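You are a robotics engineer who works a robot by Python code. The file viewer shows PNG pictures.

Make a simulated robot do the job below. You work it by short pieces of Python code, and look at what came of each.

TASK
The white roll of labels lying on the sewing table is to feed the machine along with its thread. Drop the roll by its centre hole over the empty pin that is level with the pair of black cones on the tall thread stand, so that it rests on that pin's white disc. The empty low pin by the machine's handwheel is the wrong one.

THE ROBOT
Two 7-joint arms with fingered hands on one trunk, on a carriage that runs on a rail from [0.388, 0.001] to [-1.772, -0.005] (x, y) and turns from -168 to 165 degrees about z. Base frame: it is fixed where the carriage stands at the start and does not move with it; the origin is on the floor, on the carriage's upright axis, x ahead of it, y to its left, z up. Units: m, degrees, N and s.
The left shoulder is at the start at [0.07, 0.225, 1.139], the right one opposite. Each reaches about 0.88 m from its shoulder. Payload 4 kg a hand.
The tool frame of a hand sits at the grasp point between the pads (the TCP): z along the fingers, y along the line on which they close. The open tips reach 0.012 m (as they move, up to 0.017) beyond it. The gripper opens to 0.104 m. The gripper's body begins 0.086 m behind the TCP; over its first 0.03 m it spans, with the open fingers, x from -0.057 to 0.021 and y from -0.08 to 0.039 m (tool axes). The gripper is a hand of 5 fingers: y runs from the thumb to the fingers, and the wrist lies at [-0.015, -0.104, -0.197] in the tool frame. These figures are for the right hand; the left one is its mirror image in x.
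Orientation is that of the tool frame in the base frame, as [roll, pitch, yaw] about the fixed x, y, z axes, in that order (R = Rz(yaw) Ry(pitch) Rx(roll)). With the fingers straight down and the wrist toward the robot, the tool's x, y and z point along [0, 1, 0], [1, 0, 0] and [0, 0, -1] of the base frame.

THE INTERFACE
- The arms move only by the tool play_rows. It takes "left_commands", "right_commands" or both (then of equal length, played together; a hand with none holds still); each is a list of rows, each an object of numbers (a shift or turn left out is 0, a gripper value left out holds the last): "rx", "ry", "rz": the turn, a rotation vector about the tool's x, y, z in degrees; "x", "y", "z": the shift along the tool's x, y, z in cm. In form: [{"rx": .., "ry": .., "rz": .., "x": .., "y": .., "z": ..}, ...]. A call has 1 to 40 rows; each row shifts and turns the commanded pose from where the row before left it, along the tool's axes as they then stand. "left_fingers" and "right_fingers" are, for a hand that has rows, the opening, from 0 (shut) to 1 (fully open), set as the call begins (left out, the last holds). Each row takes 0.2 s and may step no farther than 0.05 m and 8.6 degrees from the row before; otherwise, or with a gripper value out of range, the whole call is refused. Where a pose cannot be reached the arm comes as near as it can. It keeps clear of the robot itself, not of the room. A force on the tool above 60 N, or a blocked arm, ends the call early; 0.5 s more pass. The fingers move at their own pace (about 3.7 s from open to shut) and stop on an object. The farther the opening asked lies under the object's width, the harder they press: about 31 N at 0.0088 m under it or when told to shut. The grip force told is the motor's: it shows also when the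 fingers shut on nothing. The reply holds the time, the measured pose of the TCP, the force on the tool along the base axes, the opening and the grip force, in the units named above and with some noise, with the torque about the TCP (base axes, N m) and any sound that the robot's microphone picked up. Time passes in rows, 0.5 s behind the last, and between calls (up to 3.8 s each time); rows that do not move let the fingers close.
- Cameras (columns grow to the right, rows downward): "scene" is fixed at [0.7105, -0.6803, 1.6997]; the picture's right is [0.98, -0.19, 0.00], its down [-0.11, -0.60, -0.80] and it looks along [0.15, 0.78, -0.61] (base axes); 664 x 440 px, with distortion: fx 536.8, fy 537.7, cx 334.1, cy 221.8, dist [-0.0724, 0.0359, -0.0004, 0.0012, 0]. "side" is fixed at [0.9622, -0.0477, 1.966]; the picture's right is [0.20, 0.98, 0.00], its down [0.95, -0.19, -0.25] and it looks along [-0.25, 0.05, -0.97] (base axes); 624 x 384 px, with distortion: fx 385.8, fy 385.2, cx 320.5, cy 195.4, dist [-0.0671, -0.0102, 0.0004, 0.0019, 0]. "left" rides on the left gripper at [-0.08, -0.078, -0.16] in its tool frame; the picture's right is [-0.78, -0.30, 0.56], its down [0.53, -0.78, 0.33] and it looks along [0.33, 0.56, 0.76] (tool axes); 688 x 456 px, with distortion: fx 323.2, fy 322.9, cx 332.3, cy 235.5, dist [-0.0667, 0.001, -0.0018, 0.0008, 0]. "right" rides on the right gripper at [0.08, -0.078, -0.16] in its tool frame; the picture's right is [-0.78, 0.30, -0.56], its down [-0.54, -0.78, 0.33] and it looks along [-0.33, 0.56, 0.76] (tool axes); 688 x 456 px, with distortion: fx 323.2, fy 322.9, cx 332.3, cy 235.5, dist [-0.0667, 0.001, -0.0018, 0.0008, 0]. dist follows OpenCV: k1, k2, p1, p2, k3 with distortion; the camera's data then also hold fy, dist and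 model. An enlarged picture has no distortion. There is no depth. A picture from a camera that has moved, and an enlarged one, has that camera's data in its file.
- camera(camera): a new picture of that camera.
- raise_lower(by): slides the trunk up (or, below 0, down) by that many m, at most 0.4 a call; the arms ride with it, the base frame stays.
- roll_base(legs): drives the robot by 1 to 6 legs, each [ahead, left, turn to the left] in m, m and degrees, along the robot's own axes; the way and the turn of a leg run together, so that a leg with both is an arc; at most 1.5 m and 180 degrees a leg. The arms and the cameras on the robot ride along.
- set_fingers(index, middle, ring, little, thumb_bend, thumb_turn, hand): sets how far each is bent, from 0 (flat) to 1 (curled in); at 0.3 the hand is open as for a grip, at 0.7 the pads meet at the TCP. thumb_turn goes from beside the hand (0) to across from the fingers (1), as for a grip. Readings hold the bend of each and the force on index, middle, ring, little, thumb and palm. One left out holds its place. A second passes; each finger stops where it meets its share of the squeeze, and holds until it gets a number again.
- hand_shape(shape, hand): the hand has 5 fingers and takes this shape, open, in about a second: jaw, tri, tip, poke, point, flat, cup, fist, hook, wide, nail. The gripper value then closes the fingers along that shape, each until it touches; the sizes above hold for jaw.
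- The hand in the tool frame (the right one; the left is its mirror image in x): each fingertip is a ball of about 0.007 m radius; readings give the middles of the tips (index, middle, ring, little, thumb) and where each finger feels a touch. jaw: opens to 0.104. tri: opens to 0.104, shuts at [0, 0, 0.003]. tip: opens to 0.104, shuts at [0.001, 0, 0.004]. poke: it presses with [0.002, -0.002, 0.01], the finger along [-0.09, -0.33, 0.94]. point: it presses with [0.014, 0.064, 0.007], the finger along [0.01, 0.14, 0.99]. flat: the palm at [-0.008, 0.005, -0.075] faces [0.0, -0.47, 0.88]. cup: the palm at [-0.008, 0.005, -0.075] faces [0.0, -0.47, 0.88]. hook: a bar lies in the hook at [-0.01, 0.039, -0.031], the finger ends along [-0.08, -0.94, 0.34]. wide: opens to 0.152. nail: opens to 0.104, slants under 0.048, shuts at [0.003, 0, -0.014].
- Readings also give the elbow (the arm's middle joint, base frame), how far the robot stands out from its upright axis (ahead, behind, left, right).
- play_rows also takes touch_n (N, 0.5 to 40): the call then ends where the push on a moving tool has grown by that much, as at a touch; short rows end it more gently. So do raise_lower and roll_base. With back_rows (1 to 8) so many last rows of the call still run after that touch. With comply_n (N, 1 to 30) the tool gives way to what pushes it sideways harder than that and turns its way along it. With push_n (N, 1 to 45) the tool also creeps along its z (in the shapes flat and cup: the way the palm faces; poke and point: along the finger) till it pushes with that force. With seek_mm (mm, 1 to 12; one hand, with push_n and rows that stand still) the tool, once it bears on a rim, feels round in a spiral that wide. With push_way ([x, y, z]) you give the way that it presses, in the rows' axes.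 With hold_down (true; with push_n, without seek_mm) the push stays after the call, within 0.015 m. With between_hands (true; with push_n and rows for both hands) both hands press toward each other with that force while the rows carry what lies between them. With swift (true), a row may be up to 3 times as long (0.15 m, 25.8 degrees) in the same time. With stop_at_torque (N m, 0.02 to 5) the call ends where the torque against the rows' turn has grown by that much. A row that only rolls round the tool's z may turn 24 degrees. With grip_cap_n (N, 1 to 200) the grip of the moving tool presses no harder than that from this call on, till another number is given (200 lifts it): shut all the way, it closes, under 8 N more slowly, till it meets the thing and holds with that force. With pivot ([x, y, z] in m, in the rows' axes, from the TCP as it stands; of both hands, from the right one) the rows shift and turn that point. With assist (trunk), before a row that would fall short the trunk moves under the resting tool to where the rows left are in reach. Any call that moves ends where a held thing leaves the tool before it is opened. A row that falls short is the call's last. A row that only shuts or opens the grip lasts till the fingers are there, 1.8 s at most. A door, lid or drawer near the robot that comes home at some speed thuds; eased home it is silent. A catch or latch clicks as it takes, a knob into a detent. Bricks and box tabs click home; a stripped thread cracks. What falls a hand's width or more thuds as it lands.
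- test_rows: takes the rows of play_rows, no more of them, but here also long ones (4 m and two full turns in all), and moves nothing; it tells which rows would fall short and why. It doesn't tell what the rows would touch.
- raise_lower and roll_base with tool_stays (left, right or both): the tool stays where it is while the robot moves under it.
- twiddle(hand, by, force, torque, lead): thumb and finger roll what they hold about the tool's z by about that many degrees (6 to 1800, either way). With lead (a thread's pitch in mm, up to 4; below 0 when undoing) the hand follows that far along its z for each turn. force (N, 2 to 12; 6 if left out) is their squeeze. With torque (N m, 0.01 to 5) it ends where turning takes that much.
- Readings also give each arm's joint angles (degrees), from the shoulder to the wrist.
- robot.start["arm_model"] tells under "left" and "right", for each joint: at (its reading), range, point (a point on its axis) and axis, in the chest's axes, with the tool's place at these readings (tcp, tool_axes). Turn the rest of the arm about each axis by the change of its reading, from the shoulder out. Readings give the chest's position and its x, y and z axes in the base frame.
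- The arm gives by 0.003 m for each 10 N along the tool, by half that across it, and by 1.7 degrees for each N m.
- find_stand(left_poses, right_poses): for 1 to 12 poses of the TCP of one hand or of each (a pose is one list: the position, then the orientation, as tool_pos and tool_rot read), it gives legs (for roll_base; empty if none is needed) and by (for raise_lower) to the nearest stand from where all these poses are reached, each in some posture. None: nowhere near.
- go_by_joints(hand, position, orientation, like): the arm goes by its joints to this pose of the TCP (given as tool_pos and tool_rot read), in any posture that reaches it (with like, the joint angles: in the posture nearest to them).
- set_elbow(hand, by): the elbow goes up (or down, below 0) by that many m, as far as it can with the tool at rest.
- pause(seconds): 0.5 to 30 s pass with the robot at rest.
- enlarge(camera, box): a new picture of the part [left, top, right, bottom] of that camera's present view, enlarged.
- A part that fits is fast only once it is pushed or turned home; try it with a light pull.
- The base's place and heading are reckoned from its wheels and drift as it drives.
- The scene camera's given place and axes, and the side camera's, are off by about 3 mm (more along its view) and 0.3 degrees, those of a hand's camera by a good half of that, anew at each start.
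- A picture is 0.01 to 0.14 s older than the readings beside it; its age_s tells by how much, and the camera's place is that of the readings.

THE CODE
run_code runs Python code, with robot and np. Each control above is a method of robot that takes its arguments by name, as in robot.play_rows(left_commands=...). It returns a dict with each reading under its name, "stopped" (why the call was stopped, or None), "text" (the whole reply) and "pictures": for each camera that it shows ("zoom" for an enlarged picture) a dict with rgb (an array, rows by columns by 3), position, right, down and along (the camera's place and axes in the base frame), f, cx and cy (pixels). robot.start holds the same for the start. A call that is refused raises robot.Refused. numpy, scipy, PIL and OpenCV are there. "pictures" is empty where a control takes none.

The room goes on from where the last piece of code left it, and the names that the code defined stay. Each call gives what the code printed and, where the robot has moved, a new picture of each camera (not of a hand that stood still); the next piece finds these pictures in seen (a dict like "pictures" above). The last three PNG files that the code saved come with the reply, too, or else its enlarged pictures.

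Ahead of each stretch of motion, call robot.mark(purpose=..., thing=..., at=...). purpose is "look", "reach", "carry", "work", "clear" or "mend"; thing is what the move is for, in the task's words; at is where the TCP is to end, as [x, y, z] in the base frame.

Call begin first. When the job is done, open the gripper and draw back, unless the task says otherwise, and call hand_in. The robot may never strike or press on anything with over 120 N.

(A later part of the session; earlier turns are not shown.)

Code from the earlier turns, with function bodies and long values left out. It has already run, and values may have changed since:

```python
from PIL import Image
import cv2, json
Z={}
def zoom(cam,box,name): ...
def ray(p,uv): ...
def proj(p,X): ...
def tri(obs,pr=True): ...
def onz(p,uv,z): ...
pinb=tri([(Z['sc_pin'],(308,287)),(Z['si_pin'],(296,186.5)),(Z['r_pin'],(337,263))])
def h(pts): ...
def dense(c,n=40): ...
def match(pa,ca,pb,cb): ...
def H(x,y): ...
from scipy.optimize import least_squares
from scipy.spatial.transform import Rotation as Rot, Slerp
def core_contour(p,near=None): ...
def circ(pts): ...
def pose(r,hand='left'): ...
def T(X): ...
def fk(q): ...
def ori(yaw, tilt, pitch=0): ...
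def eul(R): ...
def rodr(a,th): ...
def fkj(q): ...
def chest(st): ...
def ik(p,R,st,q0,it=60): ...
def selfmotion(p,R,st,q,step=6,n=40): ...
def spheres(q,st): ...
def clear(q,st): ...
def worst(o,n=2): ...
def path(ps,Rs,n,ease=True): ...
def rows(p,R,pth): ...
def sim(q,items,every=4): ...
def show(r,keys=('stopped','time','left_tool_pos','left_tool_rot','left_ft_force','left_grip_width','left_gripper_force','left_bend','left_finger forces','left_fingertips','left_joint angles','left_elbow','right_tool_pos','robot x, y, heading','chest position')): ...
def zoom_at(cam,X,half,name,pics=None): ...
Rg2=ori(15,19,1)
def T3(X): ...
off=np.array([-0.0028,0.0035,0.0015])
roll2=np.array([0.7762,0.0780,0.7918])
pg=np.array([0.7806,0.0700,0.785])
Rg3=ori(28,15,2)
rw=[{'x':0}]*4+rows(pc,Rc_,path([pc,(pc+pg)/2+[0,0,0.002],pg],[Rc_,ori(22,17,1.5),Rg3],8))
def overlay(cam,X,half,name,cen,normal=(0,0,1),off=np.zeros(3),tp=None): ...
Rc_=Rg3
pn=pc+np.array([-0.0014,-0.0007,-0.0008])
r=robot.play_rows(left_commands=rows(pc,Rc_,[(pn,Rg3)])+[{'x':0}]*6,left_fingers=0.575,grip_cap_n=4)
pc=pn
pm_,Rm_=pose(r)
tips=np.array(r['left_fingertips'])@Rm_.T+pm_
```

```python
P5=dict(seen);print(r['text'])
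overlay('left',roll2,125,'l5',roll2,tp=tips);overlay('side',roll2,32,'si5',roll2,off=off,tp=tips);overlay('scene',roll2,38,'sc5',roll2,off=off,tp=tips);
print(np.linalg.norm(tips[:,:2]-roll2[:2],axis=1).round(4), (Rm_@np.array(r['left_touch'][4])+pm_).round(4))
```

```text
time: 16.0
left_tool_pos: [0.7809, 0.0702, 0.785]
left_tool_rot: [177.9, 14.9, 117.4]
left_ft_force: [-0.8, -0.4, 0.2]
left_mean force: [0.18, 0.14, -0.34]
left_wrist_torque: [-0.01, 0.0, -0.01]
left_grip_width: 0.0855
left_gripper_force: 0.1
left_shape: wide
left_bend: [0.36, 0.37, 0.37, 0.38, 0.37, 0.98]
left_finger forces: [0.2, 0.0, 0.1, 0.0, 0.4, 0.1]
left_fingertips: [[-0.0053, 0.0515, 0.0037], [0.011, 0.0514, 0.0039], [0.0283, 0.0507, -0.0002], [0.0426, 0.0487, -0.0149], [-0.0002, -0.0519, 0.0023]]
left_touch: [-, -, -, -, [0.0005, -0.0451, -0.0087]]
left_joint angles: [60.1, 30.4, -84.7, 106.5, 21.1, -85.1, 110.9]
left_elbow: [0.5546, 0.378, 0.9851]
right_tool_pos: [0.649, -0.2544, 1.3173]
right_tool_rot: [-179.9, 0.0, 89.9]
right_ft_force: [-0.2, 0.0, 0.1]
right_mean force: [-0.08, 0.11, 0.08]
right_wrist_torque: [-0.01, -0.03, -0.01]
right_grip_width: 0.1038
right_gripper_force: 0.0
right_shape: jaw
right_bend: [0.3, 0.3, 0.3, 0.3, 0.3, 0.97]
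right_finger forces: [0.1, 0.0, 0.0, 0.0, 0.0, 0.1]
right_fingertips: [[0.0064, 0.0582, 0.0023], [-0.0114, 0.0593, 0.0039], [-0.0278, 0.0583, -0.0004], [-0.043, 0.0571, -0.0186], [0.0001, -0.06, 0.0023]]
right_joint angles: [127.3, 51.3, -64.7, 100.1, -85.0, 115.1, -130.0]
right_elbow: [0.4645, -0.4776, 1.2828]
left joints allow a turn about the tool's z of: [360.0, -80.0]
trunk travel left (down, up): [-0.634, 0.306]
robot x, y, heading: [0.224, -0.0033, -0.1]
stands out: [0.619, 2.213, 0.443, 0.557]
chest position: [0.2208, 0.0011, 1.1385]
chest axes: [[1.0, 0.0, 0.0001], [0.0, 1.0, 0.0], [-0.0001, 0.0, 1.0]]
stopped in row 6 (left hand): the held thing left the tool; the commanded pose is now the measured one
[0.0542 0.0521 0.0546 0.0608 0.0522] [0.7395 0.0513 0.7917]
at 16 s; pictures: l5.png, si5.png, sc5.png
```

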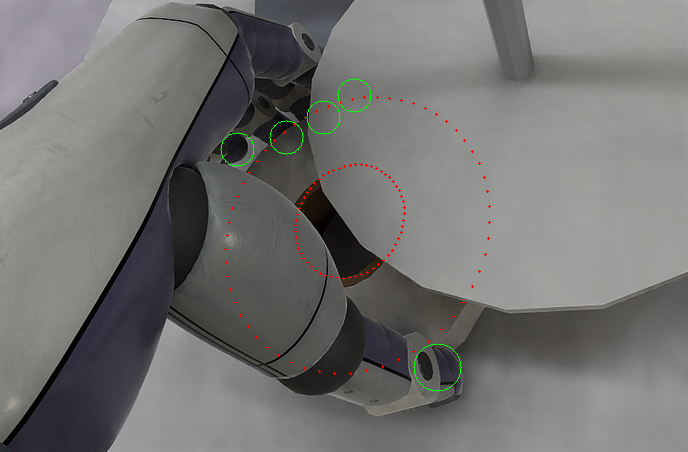

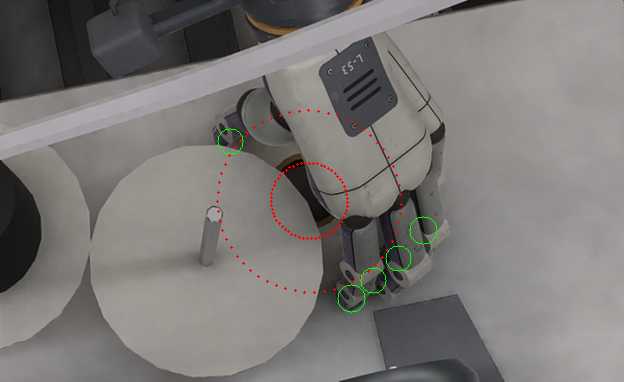

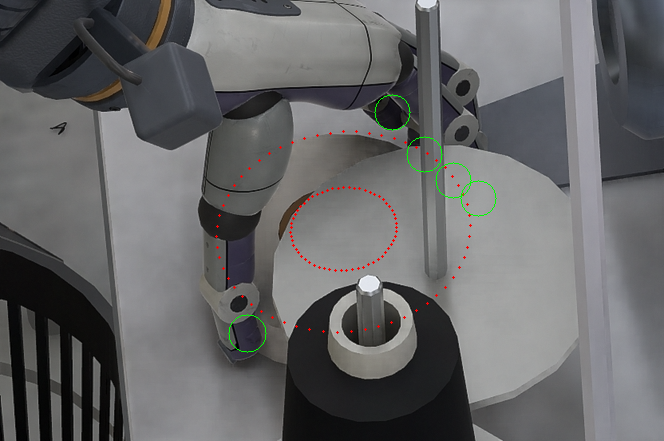

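```python
def report(r):
    global pm_,Rm_,tips
    show(r,keys=('stopped','time','left_tool_pos','left_tool_rot','left_ft_force','left_grip_width','left_gripper_force','left_bend','left_finger forces','left_fingertips','left_joint angles','left_elbow','chest position'))
    pm_,Rm_=pose(r);tips=np.array(r['left_fingertips'])@Rm_.T+pm_;print('tips',tips.round(4).tolist())
    if 'left_touch' in r: print('touch',[None if t is None else (Rm_@np.array(t)+pm_).round(4).tolist() for t in r['left_touch']])
r=robot.play_rows(left_commands=[{'x':0}]*4,left_fingers=0.525,grip_cap_n=4);report(r)
```

```text
stopped None
time 16.9
left_tool_pos [0.7812, 0.0704, 0.7852]
left_tool_rot [177.9, 14.9, 117.4]
left_ft_force [0.7, 0.1, -0.2]
left_grip_width 0.0838
left_gripper_force 4.0
left_bend [0.37, 0.38, 0.42, 0.44, 0.38, 0.98]
left_finger forces [3.5, 0.3, 0.3, 0.7, 4.4, 0.0]
left_fingertips [[-0.0061, 0.0503, 0.004], [0.011, 0.0486, 0.0044], [0.0266, 0.0434, 0.0004], [0.0422, 0.0432, -0.0125], [0.0007, -0.0501, 0.0031]]
left_joint angles [60.1, 30.4, -84.7, 106.5, 21.1, -85.1, 110.9]
left_elbow [0.5546, 0.378, 0.9851]
chest position [0.2209, 0.0011, 1.1385]
* left_mean force [0.03, -0.03, 0.21]
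* left_touch [[-0.0061, 0.0448, -0.004], None, [0.027, 0.0389, 0.0009], [0.0408, 0.0354, -0.018], [0.0014, -0.0433, -0.0031]]
* right_mean force [-0.25, -0.04, 0.26]
* left joints allow a turn about the tool's z of [360.0, -80.0]
tips [[0.8289, 0.0879, 0.7847], [0.8199, 0.1017, 0.7798], [0.8077, 0.1135, 0.7795], [0.7987, 0.1295, 0.788], [0.7371, 0.0469, 0.7803]]
touch [[0.8229, 0.087, 0.7922], None, [0.8037, 0.1116, 0.7788], [0.7916, 0.1258, 0.7933], [0.7419, 0.052, 0.7863]]
at 17 s; pictures: scene, side
```

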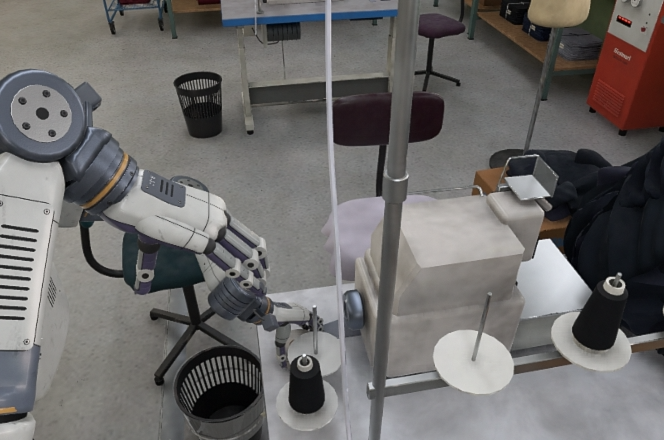

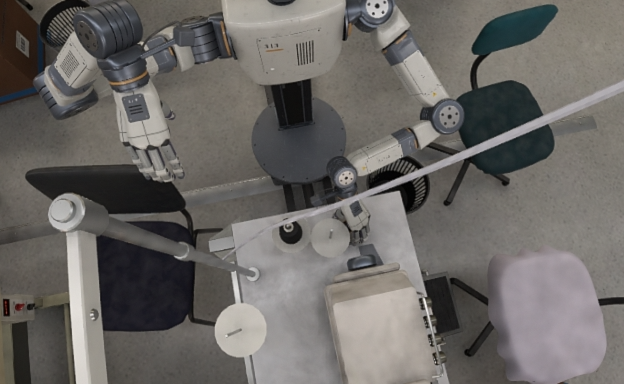

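```python
def pics():
    return {k:robot.camera(camera=k)['pictures'][k] for k in ('left','side','scene')}
seen.update(pics());P6=dict(seen)
overlay('left',roll2,125,'l6',roll2,tp=tips);overlay('side',roll2,32,'si6',roll2,off=off,tp=tips);overlay('scene',roll2,38,'sc6',roll2,off=off,tp=tips);
A=[]
for n in ('l4','l5','l6'):
    im=Z[n]['rgb'][40:440,200:520].astype(float);A.append((255*(im/255)**0.6).astype(np.uint8))
B=[]
for n in ('si4','si5','si6'):
    im=Z[n]['rgb'][90:340,190:470].astype(float);B.append(cv2.resize((255*(im/255)**0.6).astype(np.uint8),(320,286),interpolation=cv2.INTER_CUBIC))
Image.fromarray(cv2.resize(np.vstack([np.hstack(A),np.hstack(B)]),None,fx=1.7,fy=1.7,interpolation=cv2.INTER_CUBIC)).save('cmp.png')
```

```text
at 17 s; pictures: si6.png, sc6.png, cmp.png
```

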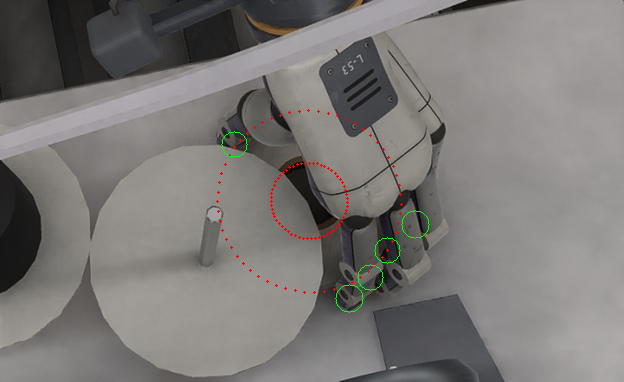

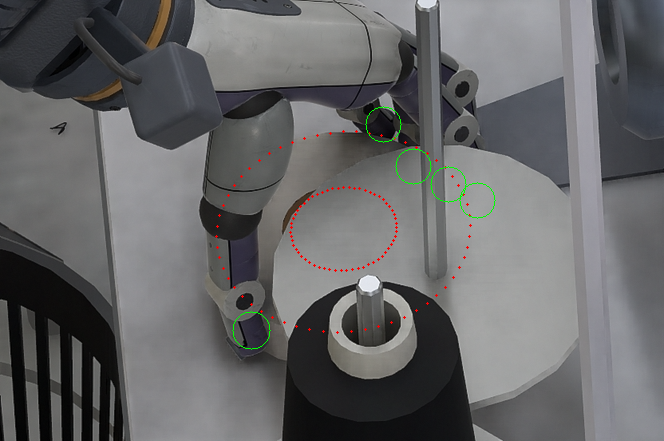

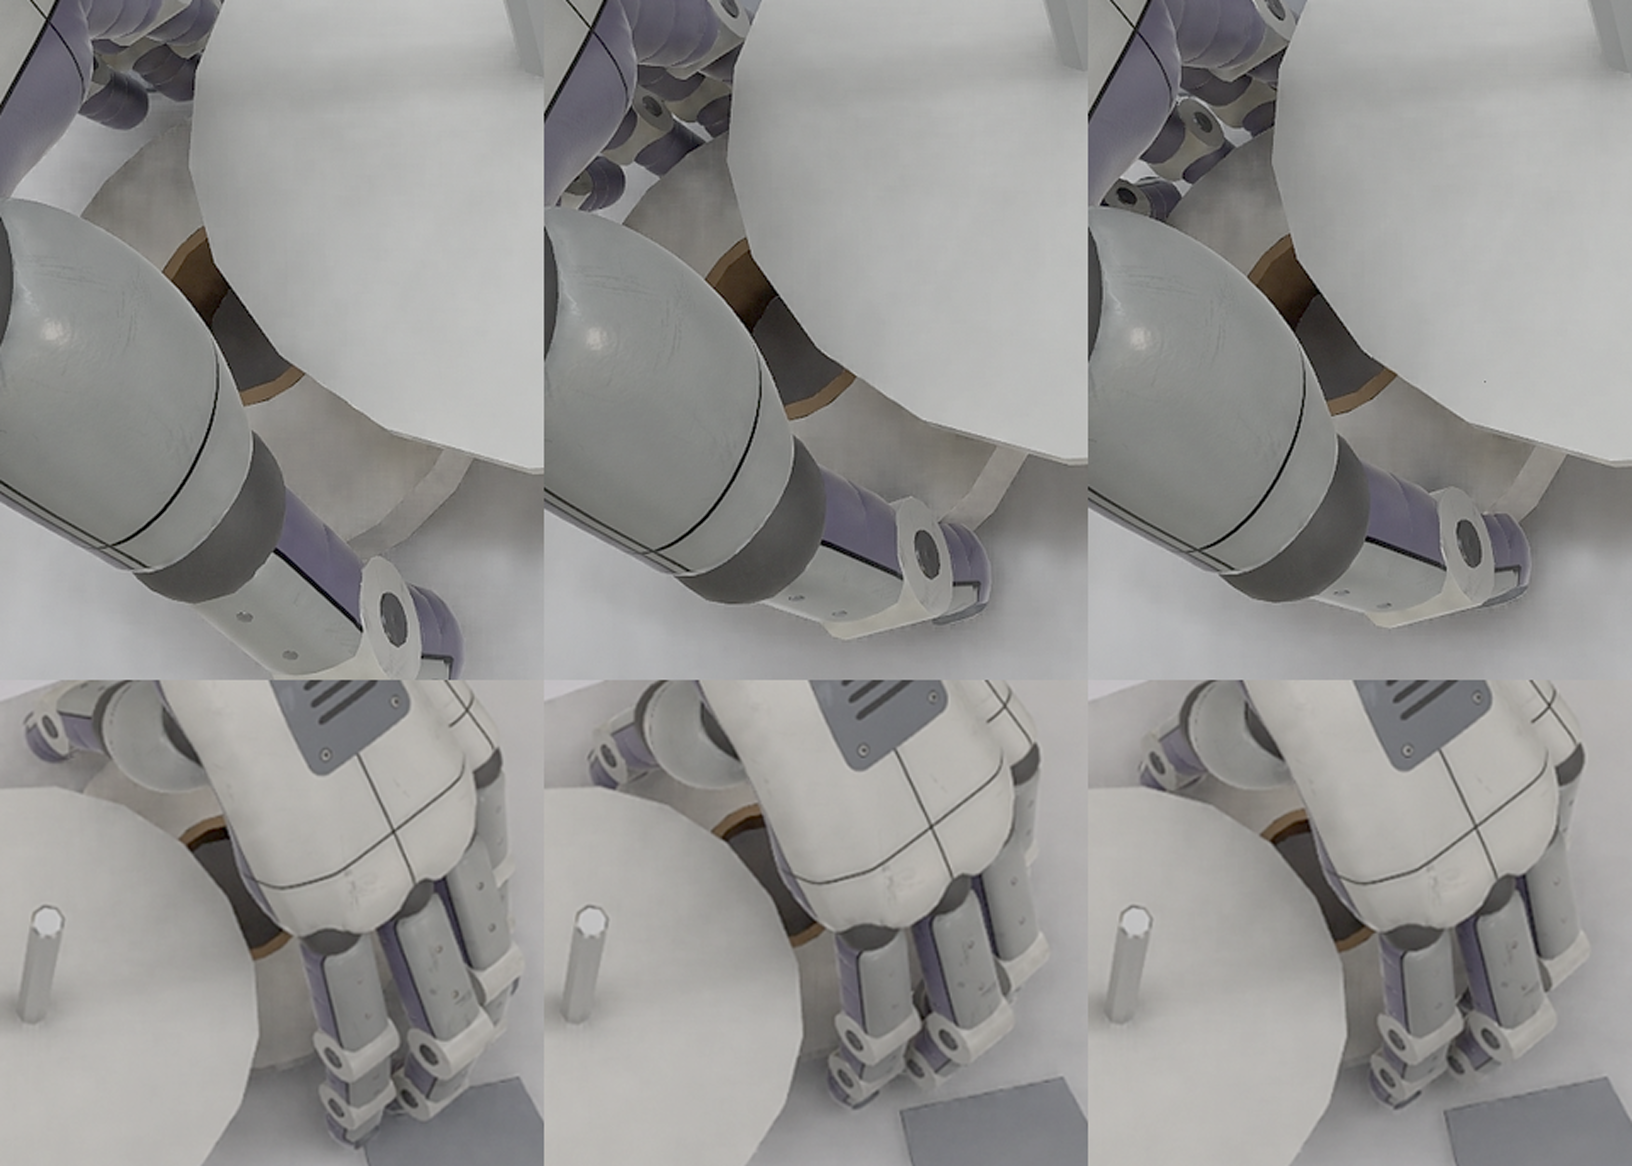

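```python
pc=np.array([0.7810,0.0703,0.7851]);Rc_=Rot.from_euler('xyz',[177.9,14.9,117.4],degrees=True).as_matrix();Rgrip=Rc_.copy()
pn=pc+[-0.016,0.062,0.010]
robot.mark(purpose='carry',thing='white roll of labels',at=pn.tolist())
r=robot.play_rows(left_commands=rows(pc,Rc_,path([pc,pn],[Rc_,Rc_],7))+[{'x':0}]*2,left_fingers=0.49);pc=pn;report(r)
```

```text
stopped None
time 18.8
left_tool_pos [0.7644, 0.1324, 0.7939]
left_tool_rot [177.9, 14.9, 117.4]
left_ft_force [-0.4, -0.1, -0.8]
left_grip_width 0.0838
left_gripper_force 4.2
left_bend [0.37, 0.38, 0.42, 0.44, 0.38, 0.98]
left_finger forces [3.3, 0.2, 0.3, 0.4, 4.4, 0.0]
left_fingertips [[-0.0061, 0.0503, 0.004], [0.011, 0.0486, 0.0044], [0.0266, 0.0434, 0.0004], [0.0418, 0.0424, -0.0119], [0.0007, -0.0501, 0.0031]]
left_joint angles [59.5, 41.7, -83.6, 114.5, 22.2, -82.2, 109.3]
left_elbow [0.5221, 0.4368, 1.007]
chest position [0.221, 0.001, 1.1386]
* left_mean force [0.17, 0.18, -0.65]
* left_touch [[-0.0057, 0.0447, -0.0038], None, [0.0264, 0.0381, 0.0002], [0.0411, 0.0343, -0.0174], [0.001, -0.0439, -0.0033]]
* right_mean force [0.11, -0.13, -0.04]
* left joints allow a turn about the tool's z of [90.0, -80.0]
tips [[0.8121, 0.1499, 0.7934], [0.8031, 0.1637, 0.7885], [0.7909, 0.1755, 0.7882], [0.7815, 0.1906, 0.7961], [0.7203, 0.1089, 0.789]]
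touch [[0.8058, 0.1492, 0.8006], None, [0.7863, 0.1728, 0.7883], [0.7738, 0.1874, 0.8014], [0.7247, 0.1134, 0.7953]]
at 19 s; pictures: scene, left, side
```

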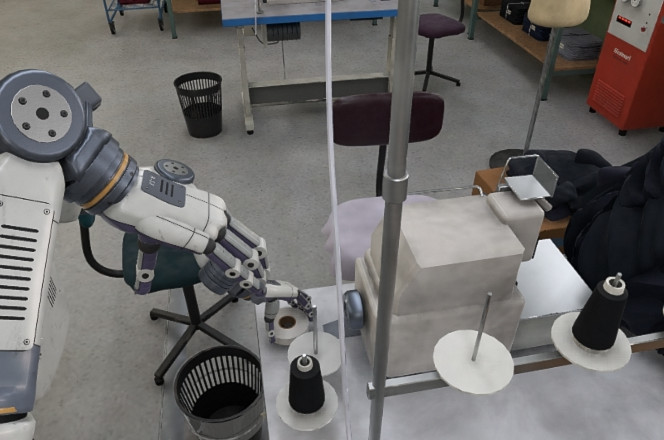

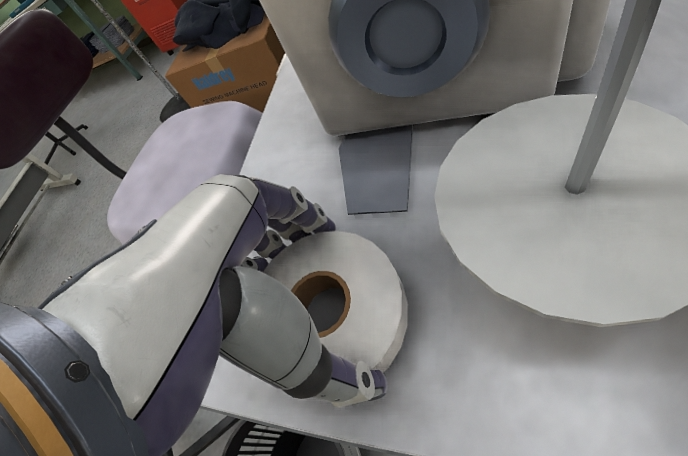

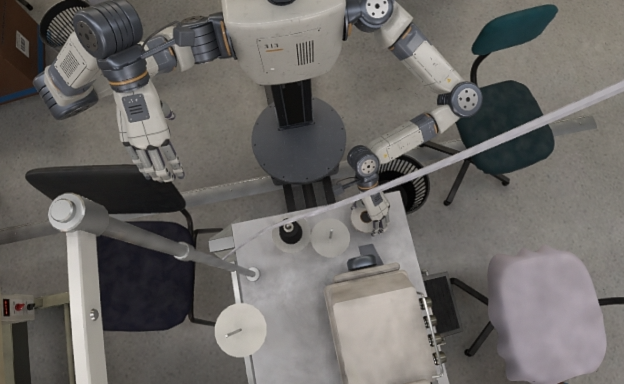

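```python
P7=dict(seen)
cen=np.array([0.7735,0.0762,0.7918])+(pm_-[0.7812,0.0704,0.7852])
overlay('left',cen,105,'l7',cen,tp=tips);overlay('side',cen,32,'si7',cen,off=off,tp=tips);p=overlay('scene',cen,36,'sc7',cen,off=off,tp=tips)
c=core_contour(p,proj(p,cen-off)[0]);cc,rr=circ(np.array([onz(p,q,cen[2]-off[2]) for q in c]));print(cen,cc+off[:2],rr,cv2.fitEllipse(c.astype(np.float32)))
c=core_contour(Z['sc_roll2'],np.array([341,285]));print(cv2.fitEllipse(c.astype(np.float32)))
print('centre in tool',Rm_.T@(cen-pm_))
```

```text
[0.7567 0.1382 0.8005] [0.75700855 0.14199413] 0.01949377067070032 ((346.02764892578125, 220.3880157470703), (79.11366271972656, 107.29993438720703), 83.17098999023438)
((341.468505859375, 285.14453125), (68.2458267211914, 91.37591552734375), 84.18209075927734)
centre in tool [ 0.0067035  -0.0038486  -0.00876021]
at 19 s; pictures: l7.png, si7.png, sc7.png
```

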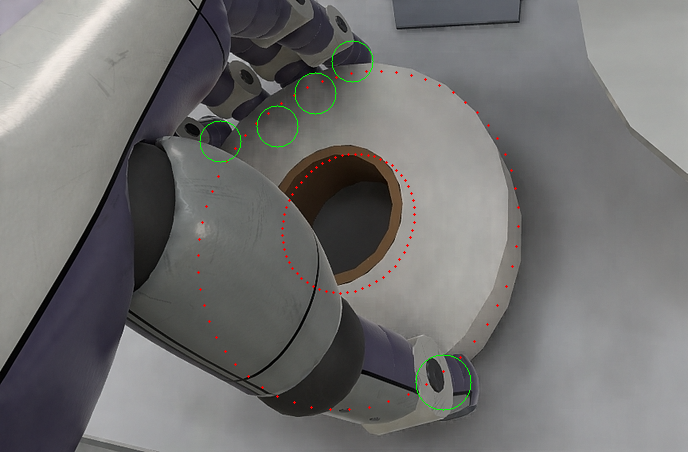

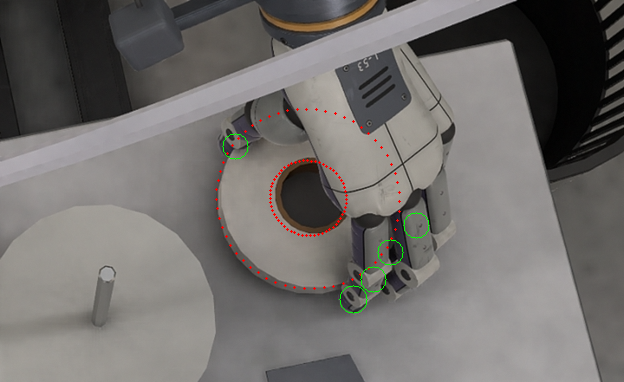

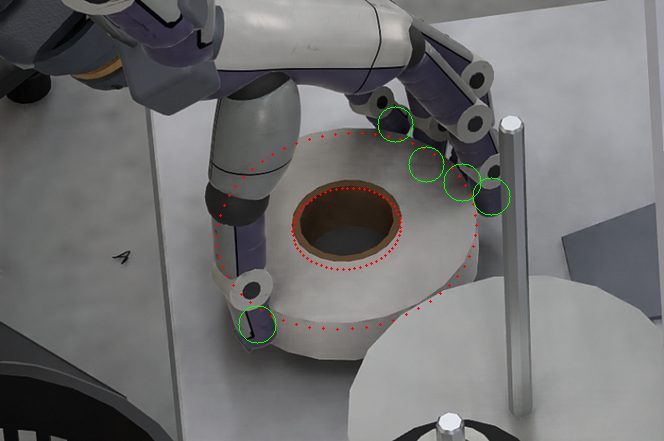

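```python
cen=np.array([0.757,0.1415,0.8008]);top_t=Rm_.T@(cen-pm_);n_t=Rm_.T@np.array([0,0,1.]);mid_t=top_t-0.0105*n_t;print(top_t,n_t,mid_t)
robot.mark(purpose='carry',thing='white roll of labels',at=[0.995,-0.24,1.245])
r=robot.raise_lower(by=0.18);report(r)
def spheres(q,st):
    c,Rc=chest(st);p,R,pts,_=fkj(q);pts=pts@Rc.T+c;p=Rc@p+c;R=Rc@R
    s=[(x,0.055,'up') for x in np.linspace(pts[1],pts[3],7)]+[(pts[3],0.08,'elb')]+[(x,0.048,'fore') for x in np.linspace(pts[4],pts[5],8)]+[(pts[5],0.06,'wr'),(pts[6],0.045,'fl')]
    for x,r,n in [((-0.086,-0.088,-0.174),0.032,'cam'),((0.015,-0.04,-0.125),0.04,'h'),((0.015,0.01,-0.095),0.04,'h'),((0,-0.05,-0.05),0.018,'th'),((0,-0.055,-0.005),0.012,'th'),((0,0.055,-0.04),0.018,'f'),((0.04,0.05,-0.04),0.018,'f'),((0.0,0.055,-0.005),0.014,'f'),((0.035,0.05,-0.008),0.014,'f'),((0.045,0,-0.008),0.018,'roll'),((-0.028,0,0.01),0.018,'roll')]:
        s.append((p+R@np.array(x),r,n))
    return s,pts
zc=r['chest position'][2];st1=(0.221,0,zc);st2=(0.38,-42,zc)
q0=np.array(r['left_joint angles']);pc=pm_.copy()
pm=np.array([0.92,0.11,1.135]);Rm=ori(-22,18,2)
q=sim(q0,[(p,R,st1) for p,R in path([pc,[0.80,0.13,1.08],pm],[Rgrip,ori(10,16,2),Rm],12)],3);print()
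q=sim(q,[(pm,Rm,tuple(np.array(st1)+(np.array(st2)-st1)*s)) for s in np.linspace(0,1,12)]);print()
Rp=ori(-67,20,2);ph=np.array([0.995,-0.24,1.245])
q=sim(q,[(p,R,st2) for p,R in path([pm,[1.0,0.02,1.16],[1.012,-0.12,1.232],ph],[Rm,ori(-42,20,2),ori(-58,20,2),Rp],16)],2);print()
q=sim(q,[(p,R,st2) for p,R in path([ph,[0.995,-0.24,1.1]],[Rp,ori(-67,28,2)],8)]);print()
```

```text
[ 0.00932422 -0.00202786 -0.00970189] [-0.25713279  0.0354116  -0.96572706] [ 0.01202412 -0.00239969  0.00043825]
stopped None
time 21.6
left_tool_pos [0.7652, 0.1319, 0.9732]
left_tool_rot [177.9, 14.9, 117.4]
left_ft_force [1.0, 0.7, -1.0]
left_grip_width 0.0793
left_gripper_force 3.6
left_bend [0.39, 0.38, 0.42, 0.44, 0.4, 0.99]
left_finger forces [0.8, 1.6, 1.3, 0.1, 3.5, 0.0]
left_fingertips [[-0.0057, 0.0477, 0.0039], [0.011, 0.0486, 0.0044], [0.0276, 0.0439, 0.0004], [0.042, 0.0423, -0.0127], [0.0, -0.049, 0.0029]]
left_joint angles [59.7, 41.5, -83.9, 114.4, 22.2, -82.2, 109.5]
left_elbow [0.5234, 0.4362, 1.187]
chest position [0.2224, 0.0011, 1.3188]
* left_touch [[-0.0027, 0.0436, 0.0008], [0.0101, 0.0444, 0.0044], [0.0259, 0.0388, 0.0002], None, [0.0023, -0.043, 0.0039]]
tips [[0.8104, 0.1485, 0.9726], [0.8039, 0.1632, 0.9678], [0.7917, 0.1761, 0.9673], [0.782, 0.1904, 0.9762], [0.7224, 0.1083, 0.9687]]
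touch [[0.805, 0.1498, 0.9747], [0.8006, 0.1604, 0.9679], [0.788, 0.1722, 0.9677], None, [0.7268, 0.1129, 0.9673]]
[0.775 0.131 1.029] [0.22 0.   1.32] [ 66.  45. -81. 117.  31. -78. 100.] el [0.52 0.45 1.22] 0.0 [(0.073, 'mach2', 'f'), (0.086, 'lpin', 'roll')]
[0.805 0.13  1.086] [0.22 0.   1.32] [ 73.  47. -78. 112.  45. -69.  82.] el [0.53 0.46 1.25] 0.0 [(0.088, 'mach2', 'f'), (0.098, 'mach', 'f')]
[0.863 0.12  1.122] [0.22 0.   1.32] [ 78.  43. -76.  95.  66. -57.  50.] el [0.55 0.44 1.27] 0.0 [(0.055, 'mach', 'f'), (0.103, 'mach2', 'roll')]
[0.92  0.11  1.135] [0.22 0.   1.32] [ 80.  34. -74.  73.  84. -56.  20.] el [0.58 0.4  1.27] 0.0 [(0.045, 'mach', 'f'), (0.095, 'cord', 'cam')]

[0.92  0.11  1.135] [  0.26 -11.45   1.32] [ 77.  59. -73.  97.  80. -54.  33.] el [0.62 0.44 1.28] 0.0 [(0.045, 'mach', 'f'), (0.095, 'cord', 'cam')]
[0.92  0.11  1.135] [  0.32 -26.73   1.32] [ 72.  92. -73. 120.  80. -47.  43.] el [0.64 0.47 1.32] 0.0 [(0.045, 'mach', 'f'), (0.095, 'cord', 'cam')]
[0.92  0.11  1.135] [  0.38 -42.     1.32] [ 71. 128. -82. 137.  85. -35.  40.] el [0.63 0.45 1.38] 0.0 [(0.045, 'mach', 'f'), (0.095, 'cord', 'cam')]

[0.942 0.093 1.138] [  0.38 -42.     1.32] [ 71. 122. -79. 132.  89. -37.  34.] el [0.67 0.45 1.38] 0.0 [(0.039, 'mach', 'roll'), (0.086, 'cord', 'cam')]
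[0.985 0.052 1.149] [  0.38 -42.     1.32] [ 72. 110. -75. 120.  99. -42.  22.] el [0.73 0.42 1.35] 0.0 [(0.049, 'mach', 'roll'), (0.076, 'cord', 'cam')]
[1.003 0.005 1.166] [  0.38 -42.     1.32] [ 73.  99. -71. 113. 104. -49.  15.] el [0.78 0.39 1.34] 0.0 [(0.066, 'mach', 'roll'), (0.067, 'cord', 'cam')]
[ 1.009 -0.047  1.198] [  0.38 -42.     1.32] [ 76.  89. -66. 108. 103. -57.  15.] el [0.83 0.36 1.32] 0.0 [(0.061, 'cord', 'cam'), (0.097, 'mach', 'roll')]
[ 1.012 -0.102  1.227] [  0.38 -42.     1.32] [ 80.  78. -64. 101. 102. -65.  14.] el [0.87 0.3  1.31] 0.0 [(0.081, 'cord', 'cam'), (0.12, 'cone', 'f')]
[ 1.01  -0.158  1.238] [  0.38 -42.     1.32] [ 82.  68. -64.  95. 101. -68.  13.] el [0.9  0.25 1.31] 0.0 [(0.096, 'cone', 'f'), (0.104, 'pole', 'roll')]
[ 1.001 -0.214  1.244] [  0.38 -42.     1.32] [ 85.  58. -65.  89.  99. -69.  13.] el [0.91 0.2  1.31] 0.0 [(0.079, 'pole', 'cam'), (0.099, 'cone', 'f')]
[ 0.995 -0.24   1.245] [  0.38 -42.     1.32] [ 85.  54. -65.  86.  98. -69.  12.] el [0.92 0.17 1.31] 0.0001 [(0.059, 'pole', 'cam'), (0.101, 'cord', 'fore')]

[ 0.995 -0.24   1.172] [  0.38 -42.     1.32] [ 76.  56. -66.  87. 101. -61.   8.] el [0.91 0.19 1.28] 0.0 [(0.072, 'pole', 'cam'), (0.079, 'cone', 'f')]
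[ 0.995 -0.24   1.1  ] [  0.38 -42.     1.32] [ 68.  55. -66.  84. 104. -54.   1.] el [0.91 0.19 1.25] 0.0001 [(0.064, 'cone', 'h'), (0.075, 'pole', 'roll')]
at 22 s; pictures: scene, right, left, side
```

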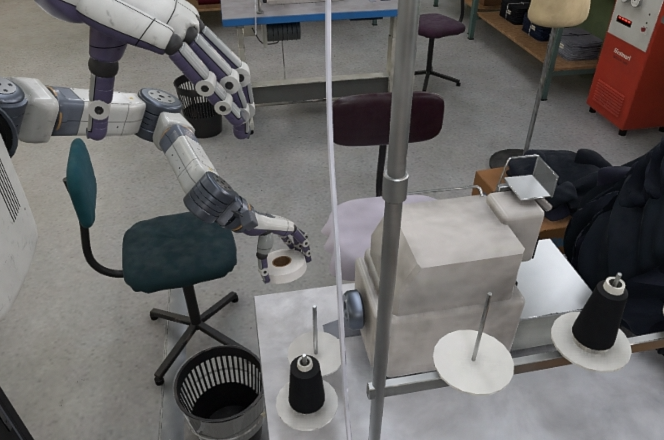

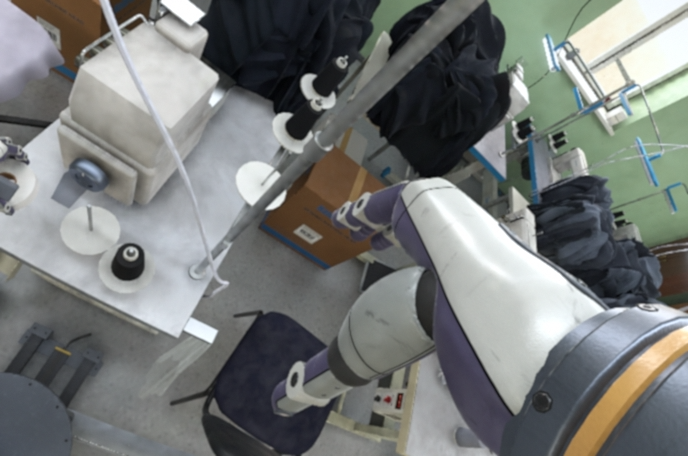

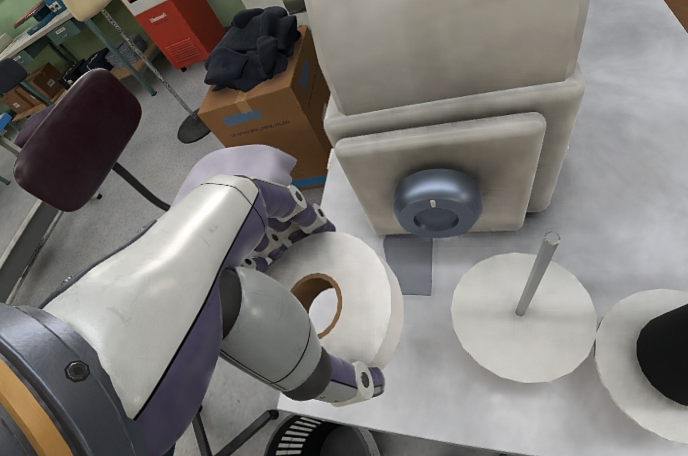

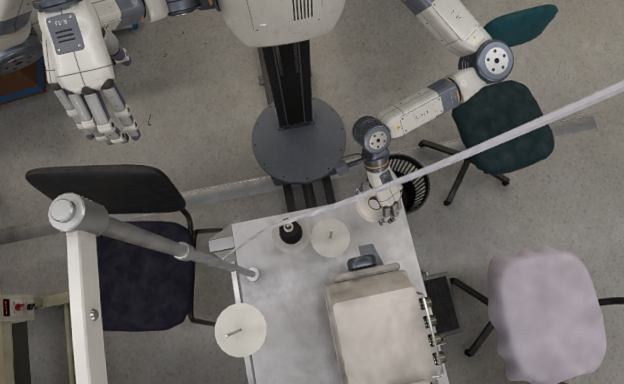

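```python
P8=dict(seen);r8=r
cen=pm_+Rm_@top_t
zl=zoom_at('left',cen,105,'l8');zi=zoom_at('side',cen,36,'si8');zs=zoom_at('scene',cen,38,'sc8')
print(cen)
```

```text
[0.7578 0.141  0.9801]
at 22 s; pictures: l8.png, si8.png, sc8.png
```

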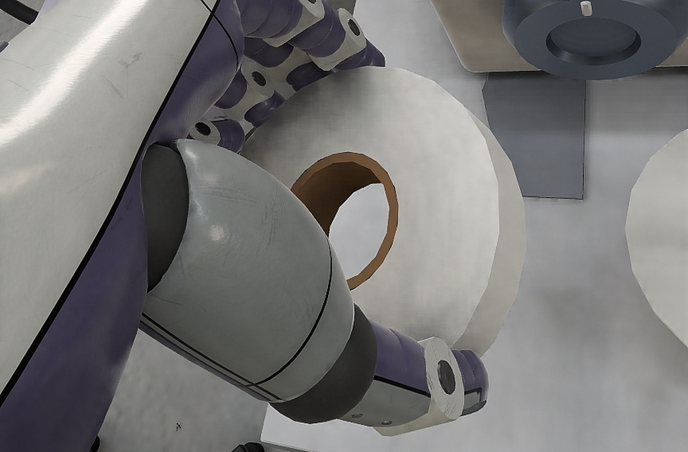

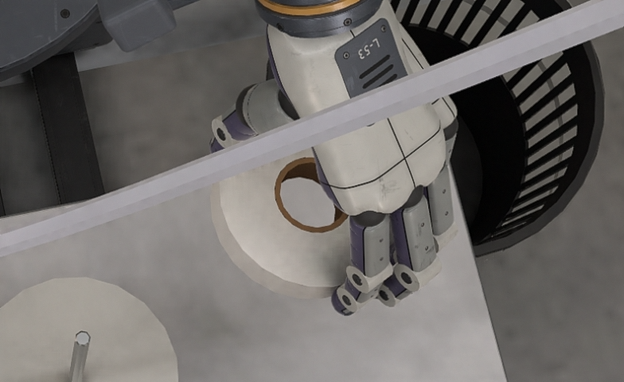

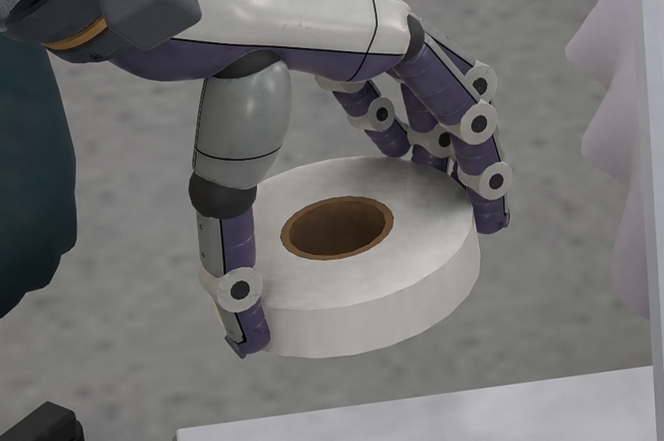

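```python
def fitroll(obs,c0,n0=(0,0,1),pr=True):
    # obs: (picture, points, radius, depth under top, offset into arm frame)
    R_=[]
    for p,pts,rad,dz,o in obs:
        rs=[ray(p,q) for q in pts];R_.append((rs[0][0]+o,np.array([d for _,d in rs]),rad,dz,np.sqrt(20/max(len(pts),20))))
    def res(x):
        n=np.array([x[3],x[4],1.]);n/=np.linalg.norm(n);out=[]
        for o,D,rad,dz,w in R_:
            c=x[:3]-dz*n;t=((c-o)@n)/(D@n);out.append(w*(np.linalg.norm(o+D*t[:,None]-c,axis=1)-rad))
        return np.concatenate(out)
    s=least_squares(res,np.r_[c0,n0[0]/n0[2],n0[1]/n0[2]],loss='soft_l1',f_scale=0.0004);n=np.array([s.x[3],s.x[4],1.]);n/=np.linalg.norm(n)
    if pr: print('centre',s.x[:3].round(4),'normal',n.round(3),'tilt',round(np.degrees(np.arccos(n[2])),1),'rms',np.sqrt((s.fun**2).mean()).round(5))
    return s.x[:3],n
z0=np.zeros(3)
cs=core_contour(zs,np.array([337,228]))[::4]
c8,n8=fitroll([(zs,cs,0.0197,0,off),(zs,[(275,309),(320,309),(365,301),(405,287),(438,267),(462,243),(473,215),(300,166),(340,157),(380,156)],0.0474,0,off),
 (zi,[(275,192),(281,212),(296,227),(316,233),(337,227),(282,170),(300,158)],0.0197,0,off),
 (zl,[(292,190),(310,168),(335,153),(360,153),(382,166),(395,190),(398,215),(392,242),(377,270),(352,289)],0.0198,0,z0),
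 (zl,[(390,68),(430,81),(465,106),(488,145),(499,195),(496,250),(478,305),(452,343),(280,108),(320,79)],0.0474,0,z0)],cen)
print('in tool',(Rm_.T@(c8-pm_)).round(4),(Rm_.T@n8).round(3))
for t in r['left_touch']:
    if t is not None:
        d=Rm_@np.array(t)+pm_-c8;print('touch depth',round(-d@n8,4),'r',round(np.linalg.norm(d-(d@n8)*n8),4))
for t in tips:
    d=t-c8;print('tip depth',round(-d@n8,4),'r',round(np.linalg.norm(d-(d@n8)*n8),4))
```

```text
centre [0.7563 0.1433 0.9801] normal [-0.085  0.159  0.984] tilt 10.4 rms 0.00076
in tool [ 0.012  -0.0023 -0.0104] [-0.079  0.034 -0.996]
touch depth 0.0085 r 0.0487
touch depth 0.013 r 0.0472
touch depth 0.0103 r 0.0434
touch depth 0.0149 r 0.0417
tip depth 0.0112 r 0.0537
tip depth 0.0129 r 0.0514
tip depth 0.0104 r 0.0488
tip depth -0.0014 r 0.0537
tip depth 0.0139 r 0.0481
at 22 s; pictures: none, as the robot has not moved
```

```python
top_t=Rm_.T@(c8-pm_);n_t=Rm_.T@n8;mid_t=top_t-0.0105*n_t
pc=np.array([0.765,0.1322,0.974]);Rc_=Rgrip
pm=np.array([0.93,0.105,1.142]);Rm=ori(-22,18,2)
rw=rows(pc,Rc_,path([pc,[0.805,0.128,1.085],pm],[Rgrip,ori(10,16,2),Rm],16))
t=robot.test_rows(left_commands=rw);print(t['text'])
if 'every row is in reach' in t['text']:
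    r=robot.play_rows(left_commands=rw);pc,Rc_=pm,Rm;report(r)
```

```text
every row is in reach
left fingertips at the last pose, as now bent (base frame): [[0.971, 0.081, 1.142], [0.979, 0.096, 1.136], [0.981, 0.114, 1.135], [0.986, 0.13, 1.143], [0.884, 0.123, 1.137]]
stopped None
time 25.2
left_tool_pos [0.9295, 0.1041, 1.1421]
left_tool_rot [178.1, 18.3, 67.5]
left_ft_force [-0.7, -0.2, -0.4]
left_grip_width 0.0827
left_gripper_force 4.4
left_bend [0.39, 0.38, 0.42, 0.44, 0.39, 0.99]
left_finger forces [1.5, 1.5, 1.1, 0.0, 3.4, 0.1]
left_fingertips [[-0.0057, 0.0477, 0.0039], [0.011, 0.0486, 0.0044], [0.0276, 0.0439, 0.0004], [0.042, 0.0423, -0.0127], [0.0, -0.049, 0.0029]]
left_joint angles [80.2, 31.4, -71.8, 69.9, 83.5, -57.2, 18.8]
left_elbow [0.5857, 0.387, 1.2743]
chest position [0.222, 0.001, 1.3192]
* left_touch [[-0.0007, 0.043, -0.0001], [0.0087, 0.0434, 0.0036], [0.0264, 0.0394, -0.0006], None, [0.0027, -0.0432, -0.0005]]
* left joints allow a turn about the tool's z of [60.0, -110.0]
tips [[0.9713, 0.0801, 1.1417], [0.9782, 0.0943, 1.136], [0.9802, 0.1118, 1.1344], [0.9851, 0.129, 1.1423], [0.8838, 0.1215, 1.1378]]
touch [[0.9691, 0.0875, 1.1438], [0.9726, 0.0945, 1.1373], [0.9757, 0.1127, 1.1356], None, [0.8905, 0.1227, 1.1404]]
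at 25 s; pictures: scene, left, side
```

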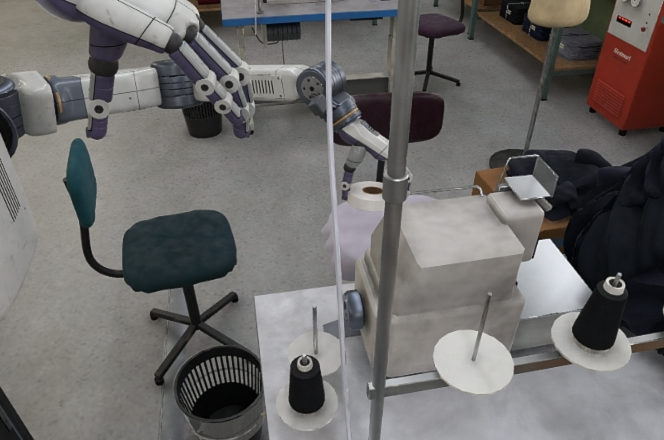

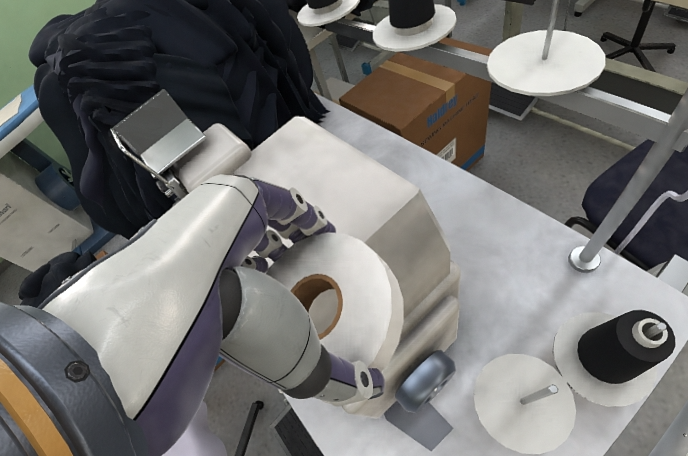

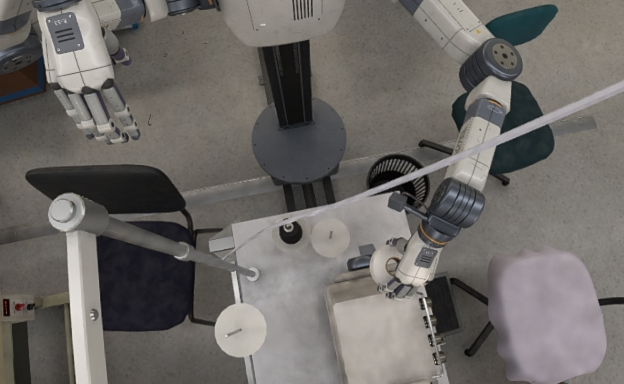

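```python
P9=dict(seen);zoom_at('left',pinb,50,'l_pin9')
r=robot.roll_base(legs=[[0.158,0.03,-42]],tool_stays='left');print(r['text']);pm_,Rm_=pose(r)
```

```text
time: 31.8
left_tool_pos: [0.9301, 0.1102, 1.1415]
left_tool_rot: [178.0, 18.0, 67.9]
left_ft_force: [-0.1, 0.1, -0.1]
left_wrist_torque: [0.0, 0.02, -0.01]
left_grip_width: 0.0841
left_gripper_force: 3.8
left_shape: wide
left_bend: [0.39, 0.38, 0.41, 0.43, 0.37, 0.99]
left_finger forces: [0.8, 2.0, 0.6, 0.1, 3.2, 0.0]
left_fingertips: [[-0.0057, 0.0477, 0.0039], [0.011, 0.0486, 0.0044], [0.0284, 0.0447, -0.0001], [0.0415, 0.0436, -0.0127], [0.0, -0.049, 0.0029]]
left_touch: [[0.0002, 0.0433, 0.0021], [0.0099, 0.044, 0.0041], [0.0269, 0.0393, -0.0006], -, [0.0022, -0.0429, -0.001]]
left_joint angles: [69.7, 125.7, -78.8, 134.5, 85.3, -36.2, 40.9]
left_elbow: [0.6417, 0.4485, 1.3821]
right_tool_pos: [0.5272, -0.4732, 1.4968]
right_tool_rot: [-180.0, -0.1, 48.4]
right_ft_force: [0.7, 0.8, 0.2]
right_wrist_torque: [-0.03, -0.01, 0.0]
right_grip_width: 0.1038
right_gripper_force: 0.0
right_shape: jaw
right_bend: [0.3, 0.3, 0.3, 0.3, 0.3, 0.97]
right_finger forces: [0.1, 0.0, 0.1, 0.0, 0.0, 0.0]
right_fingertips: [[0.0064, 0.0582, 0.0023], [-0.0114, 0.0593, 0.0039], [-0.0278, 0.0583, -0.0004], [-0.043, 0.0571, -0.0186], [0.0001, -0.06, 0.0023]]
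right_joint angles: [127.4, 51.4, -64.7, 100.2, -84.9, 115.1, -130.0]
right_elbow: [0.2413, -0.5222, 1.4647]
trunk travel left (down, up): [-0.814, 0.126]
robot x, y, heading: [0.377, 0.0001, -41.8]
stands out: [0.503, 1.851, 0.579, 1.671]
chest position: [0.3764, 0.0005, 1.3188]
chest axes: [[0.7479, -0.6638, 0.0003], [0.6638, 0.7479, -0.0004], [0.0, 0.0005, 1.0]]
at 32 s; pictures: scene, right, left, side, l_pin9.png
```

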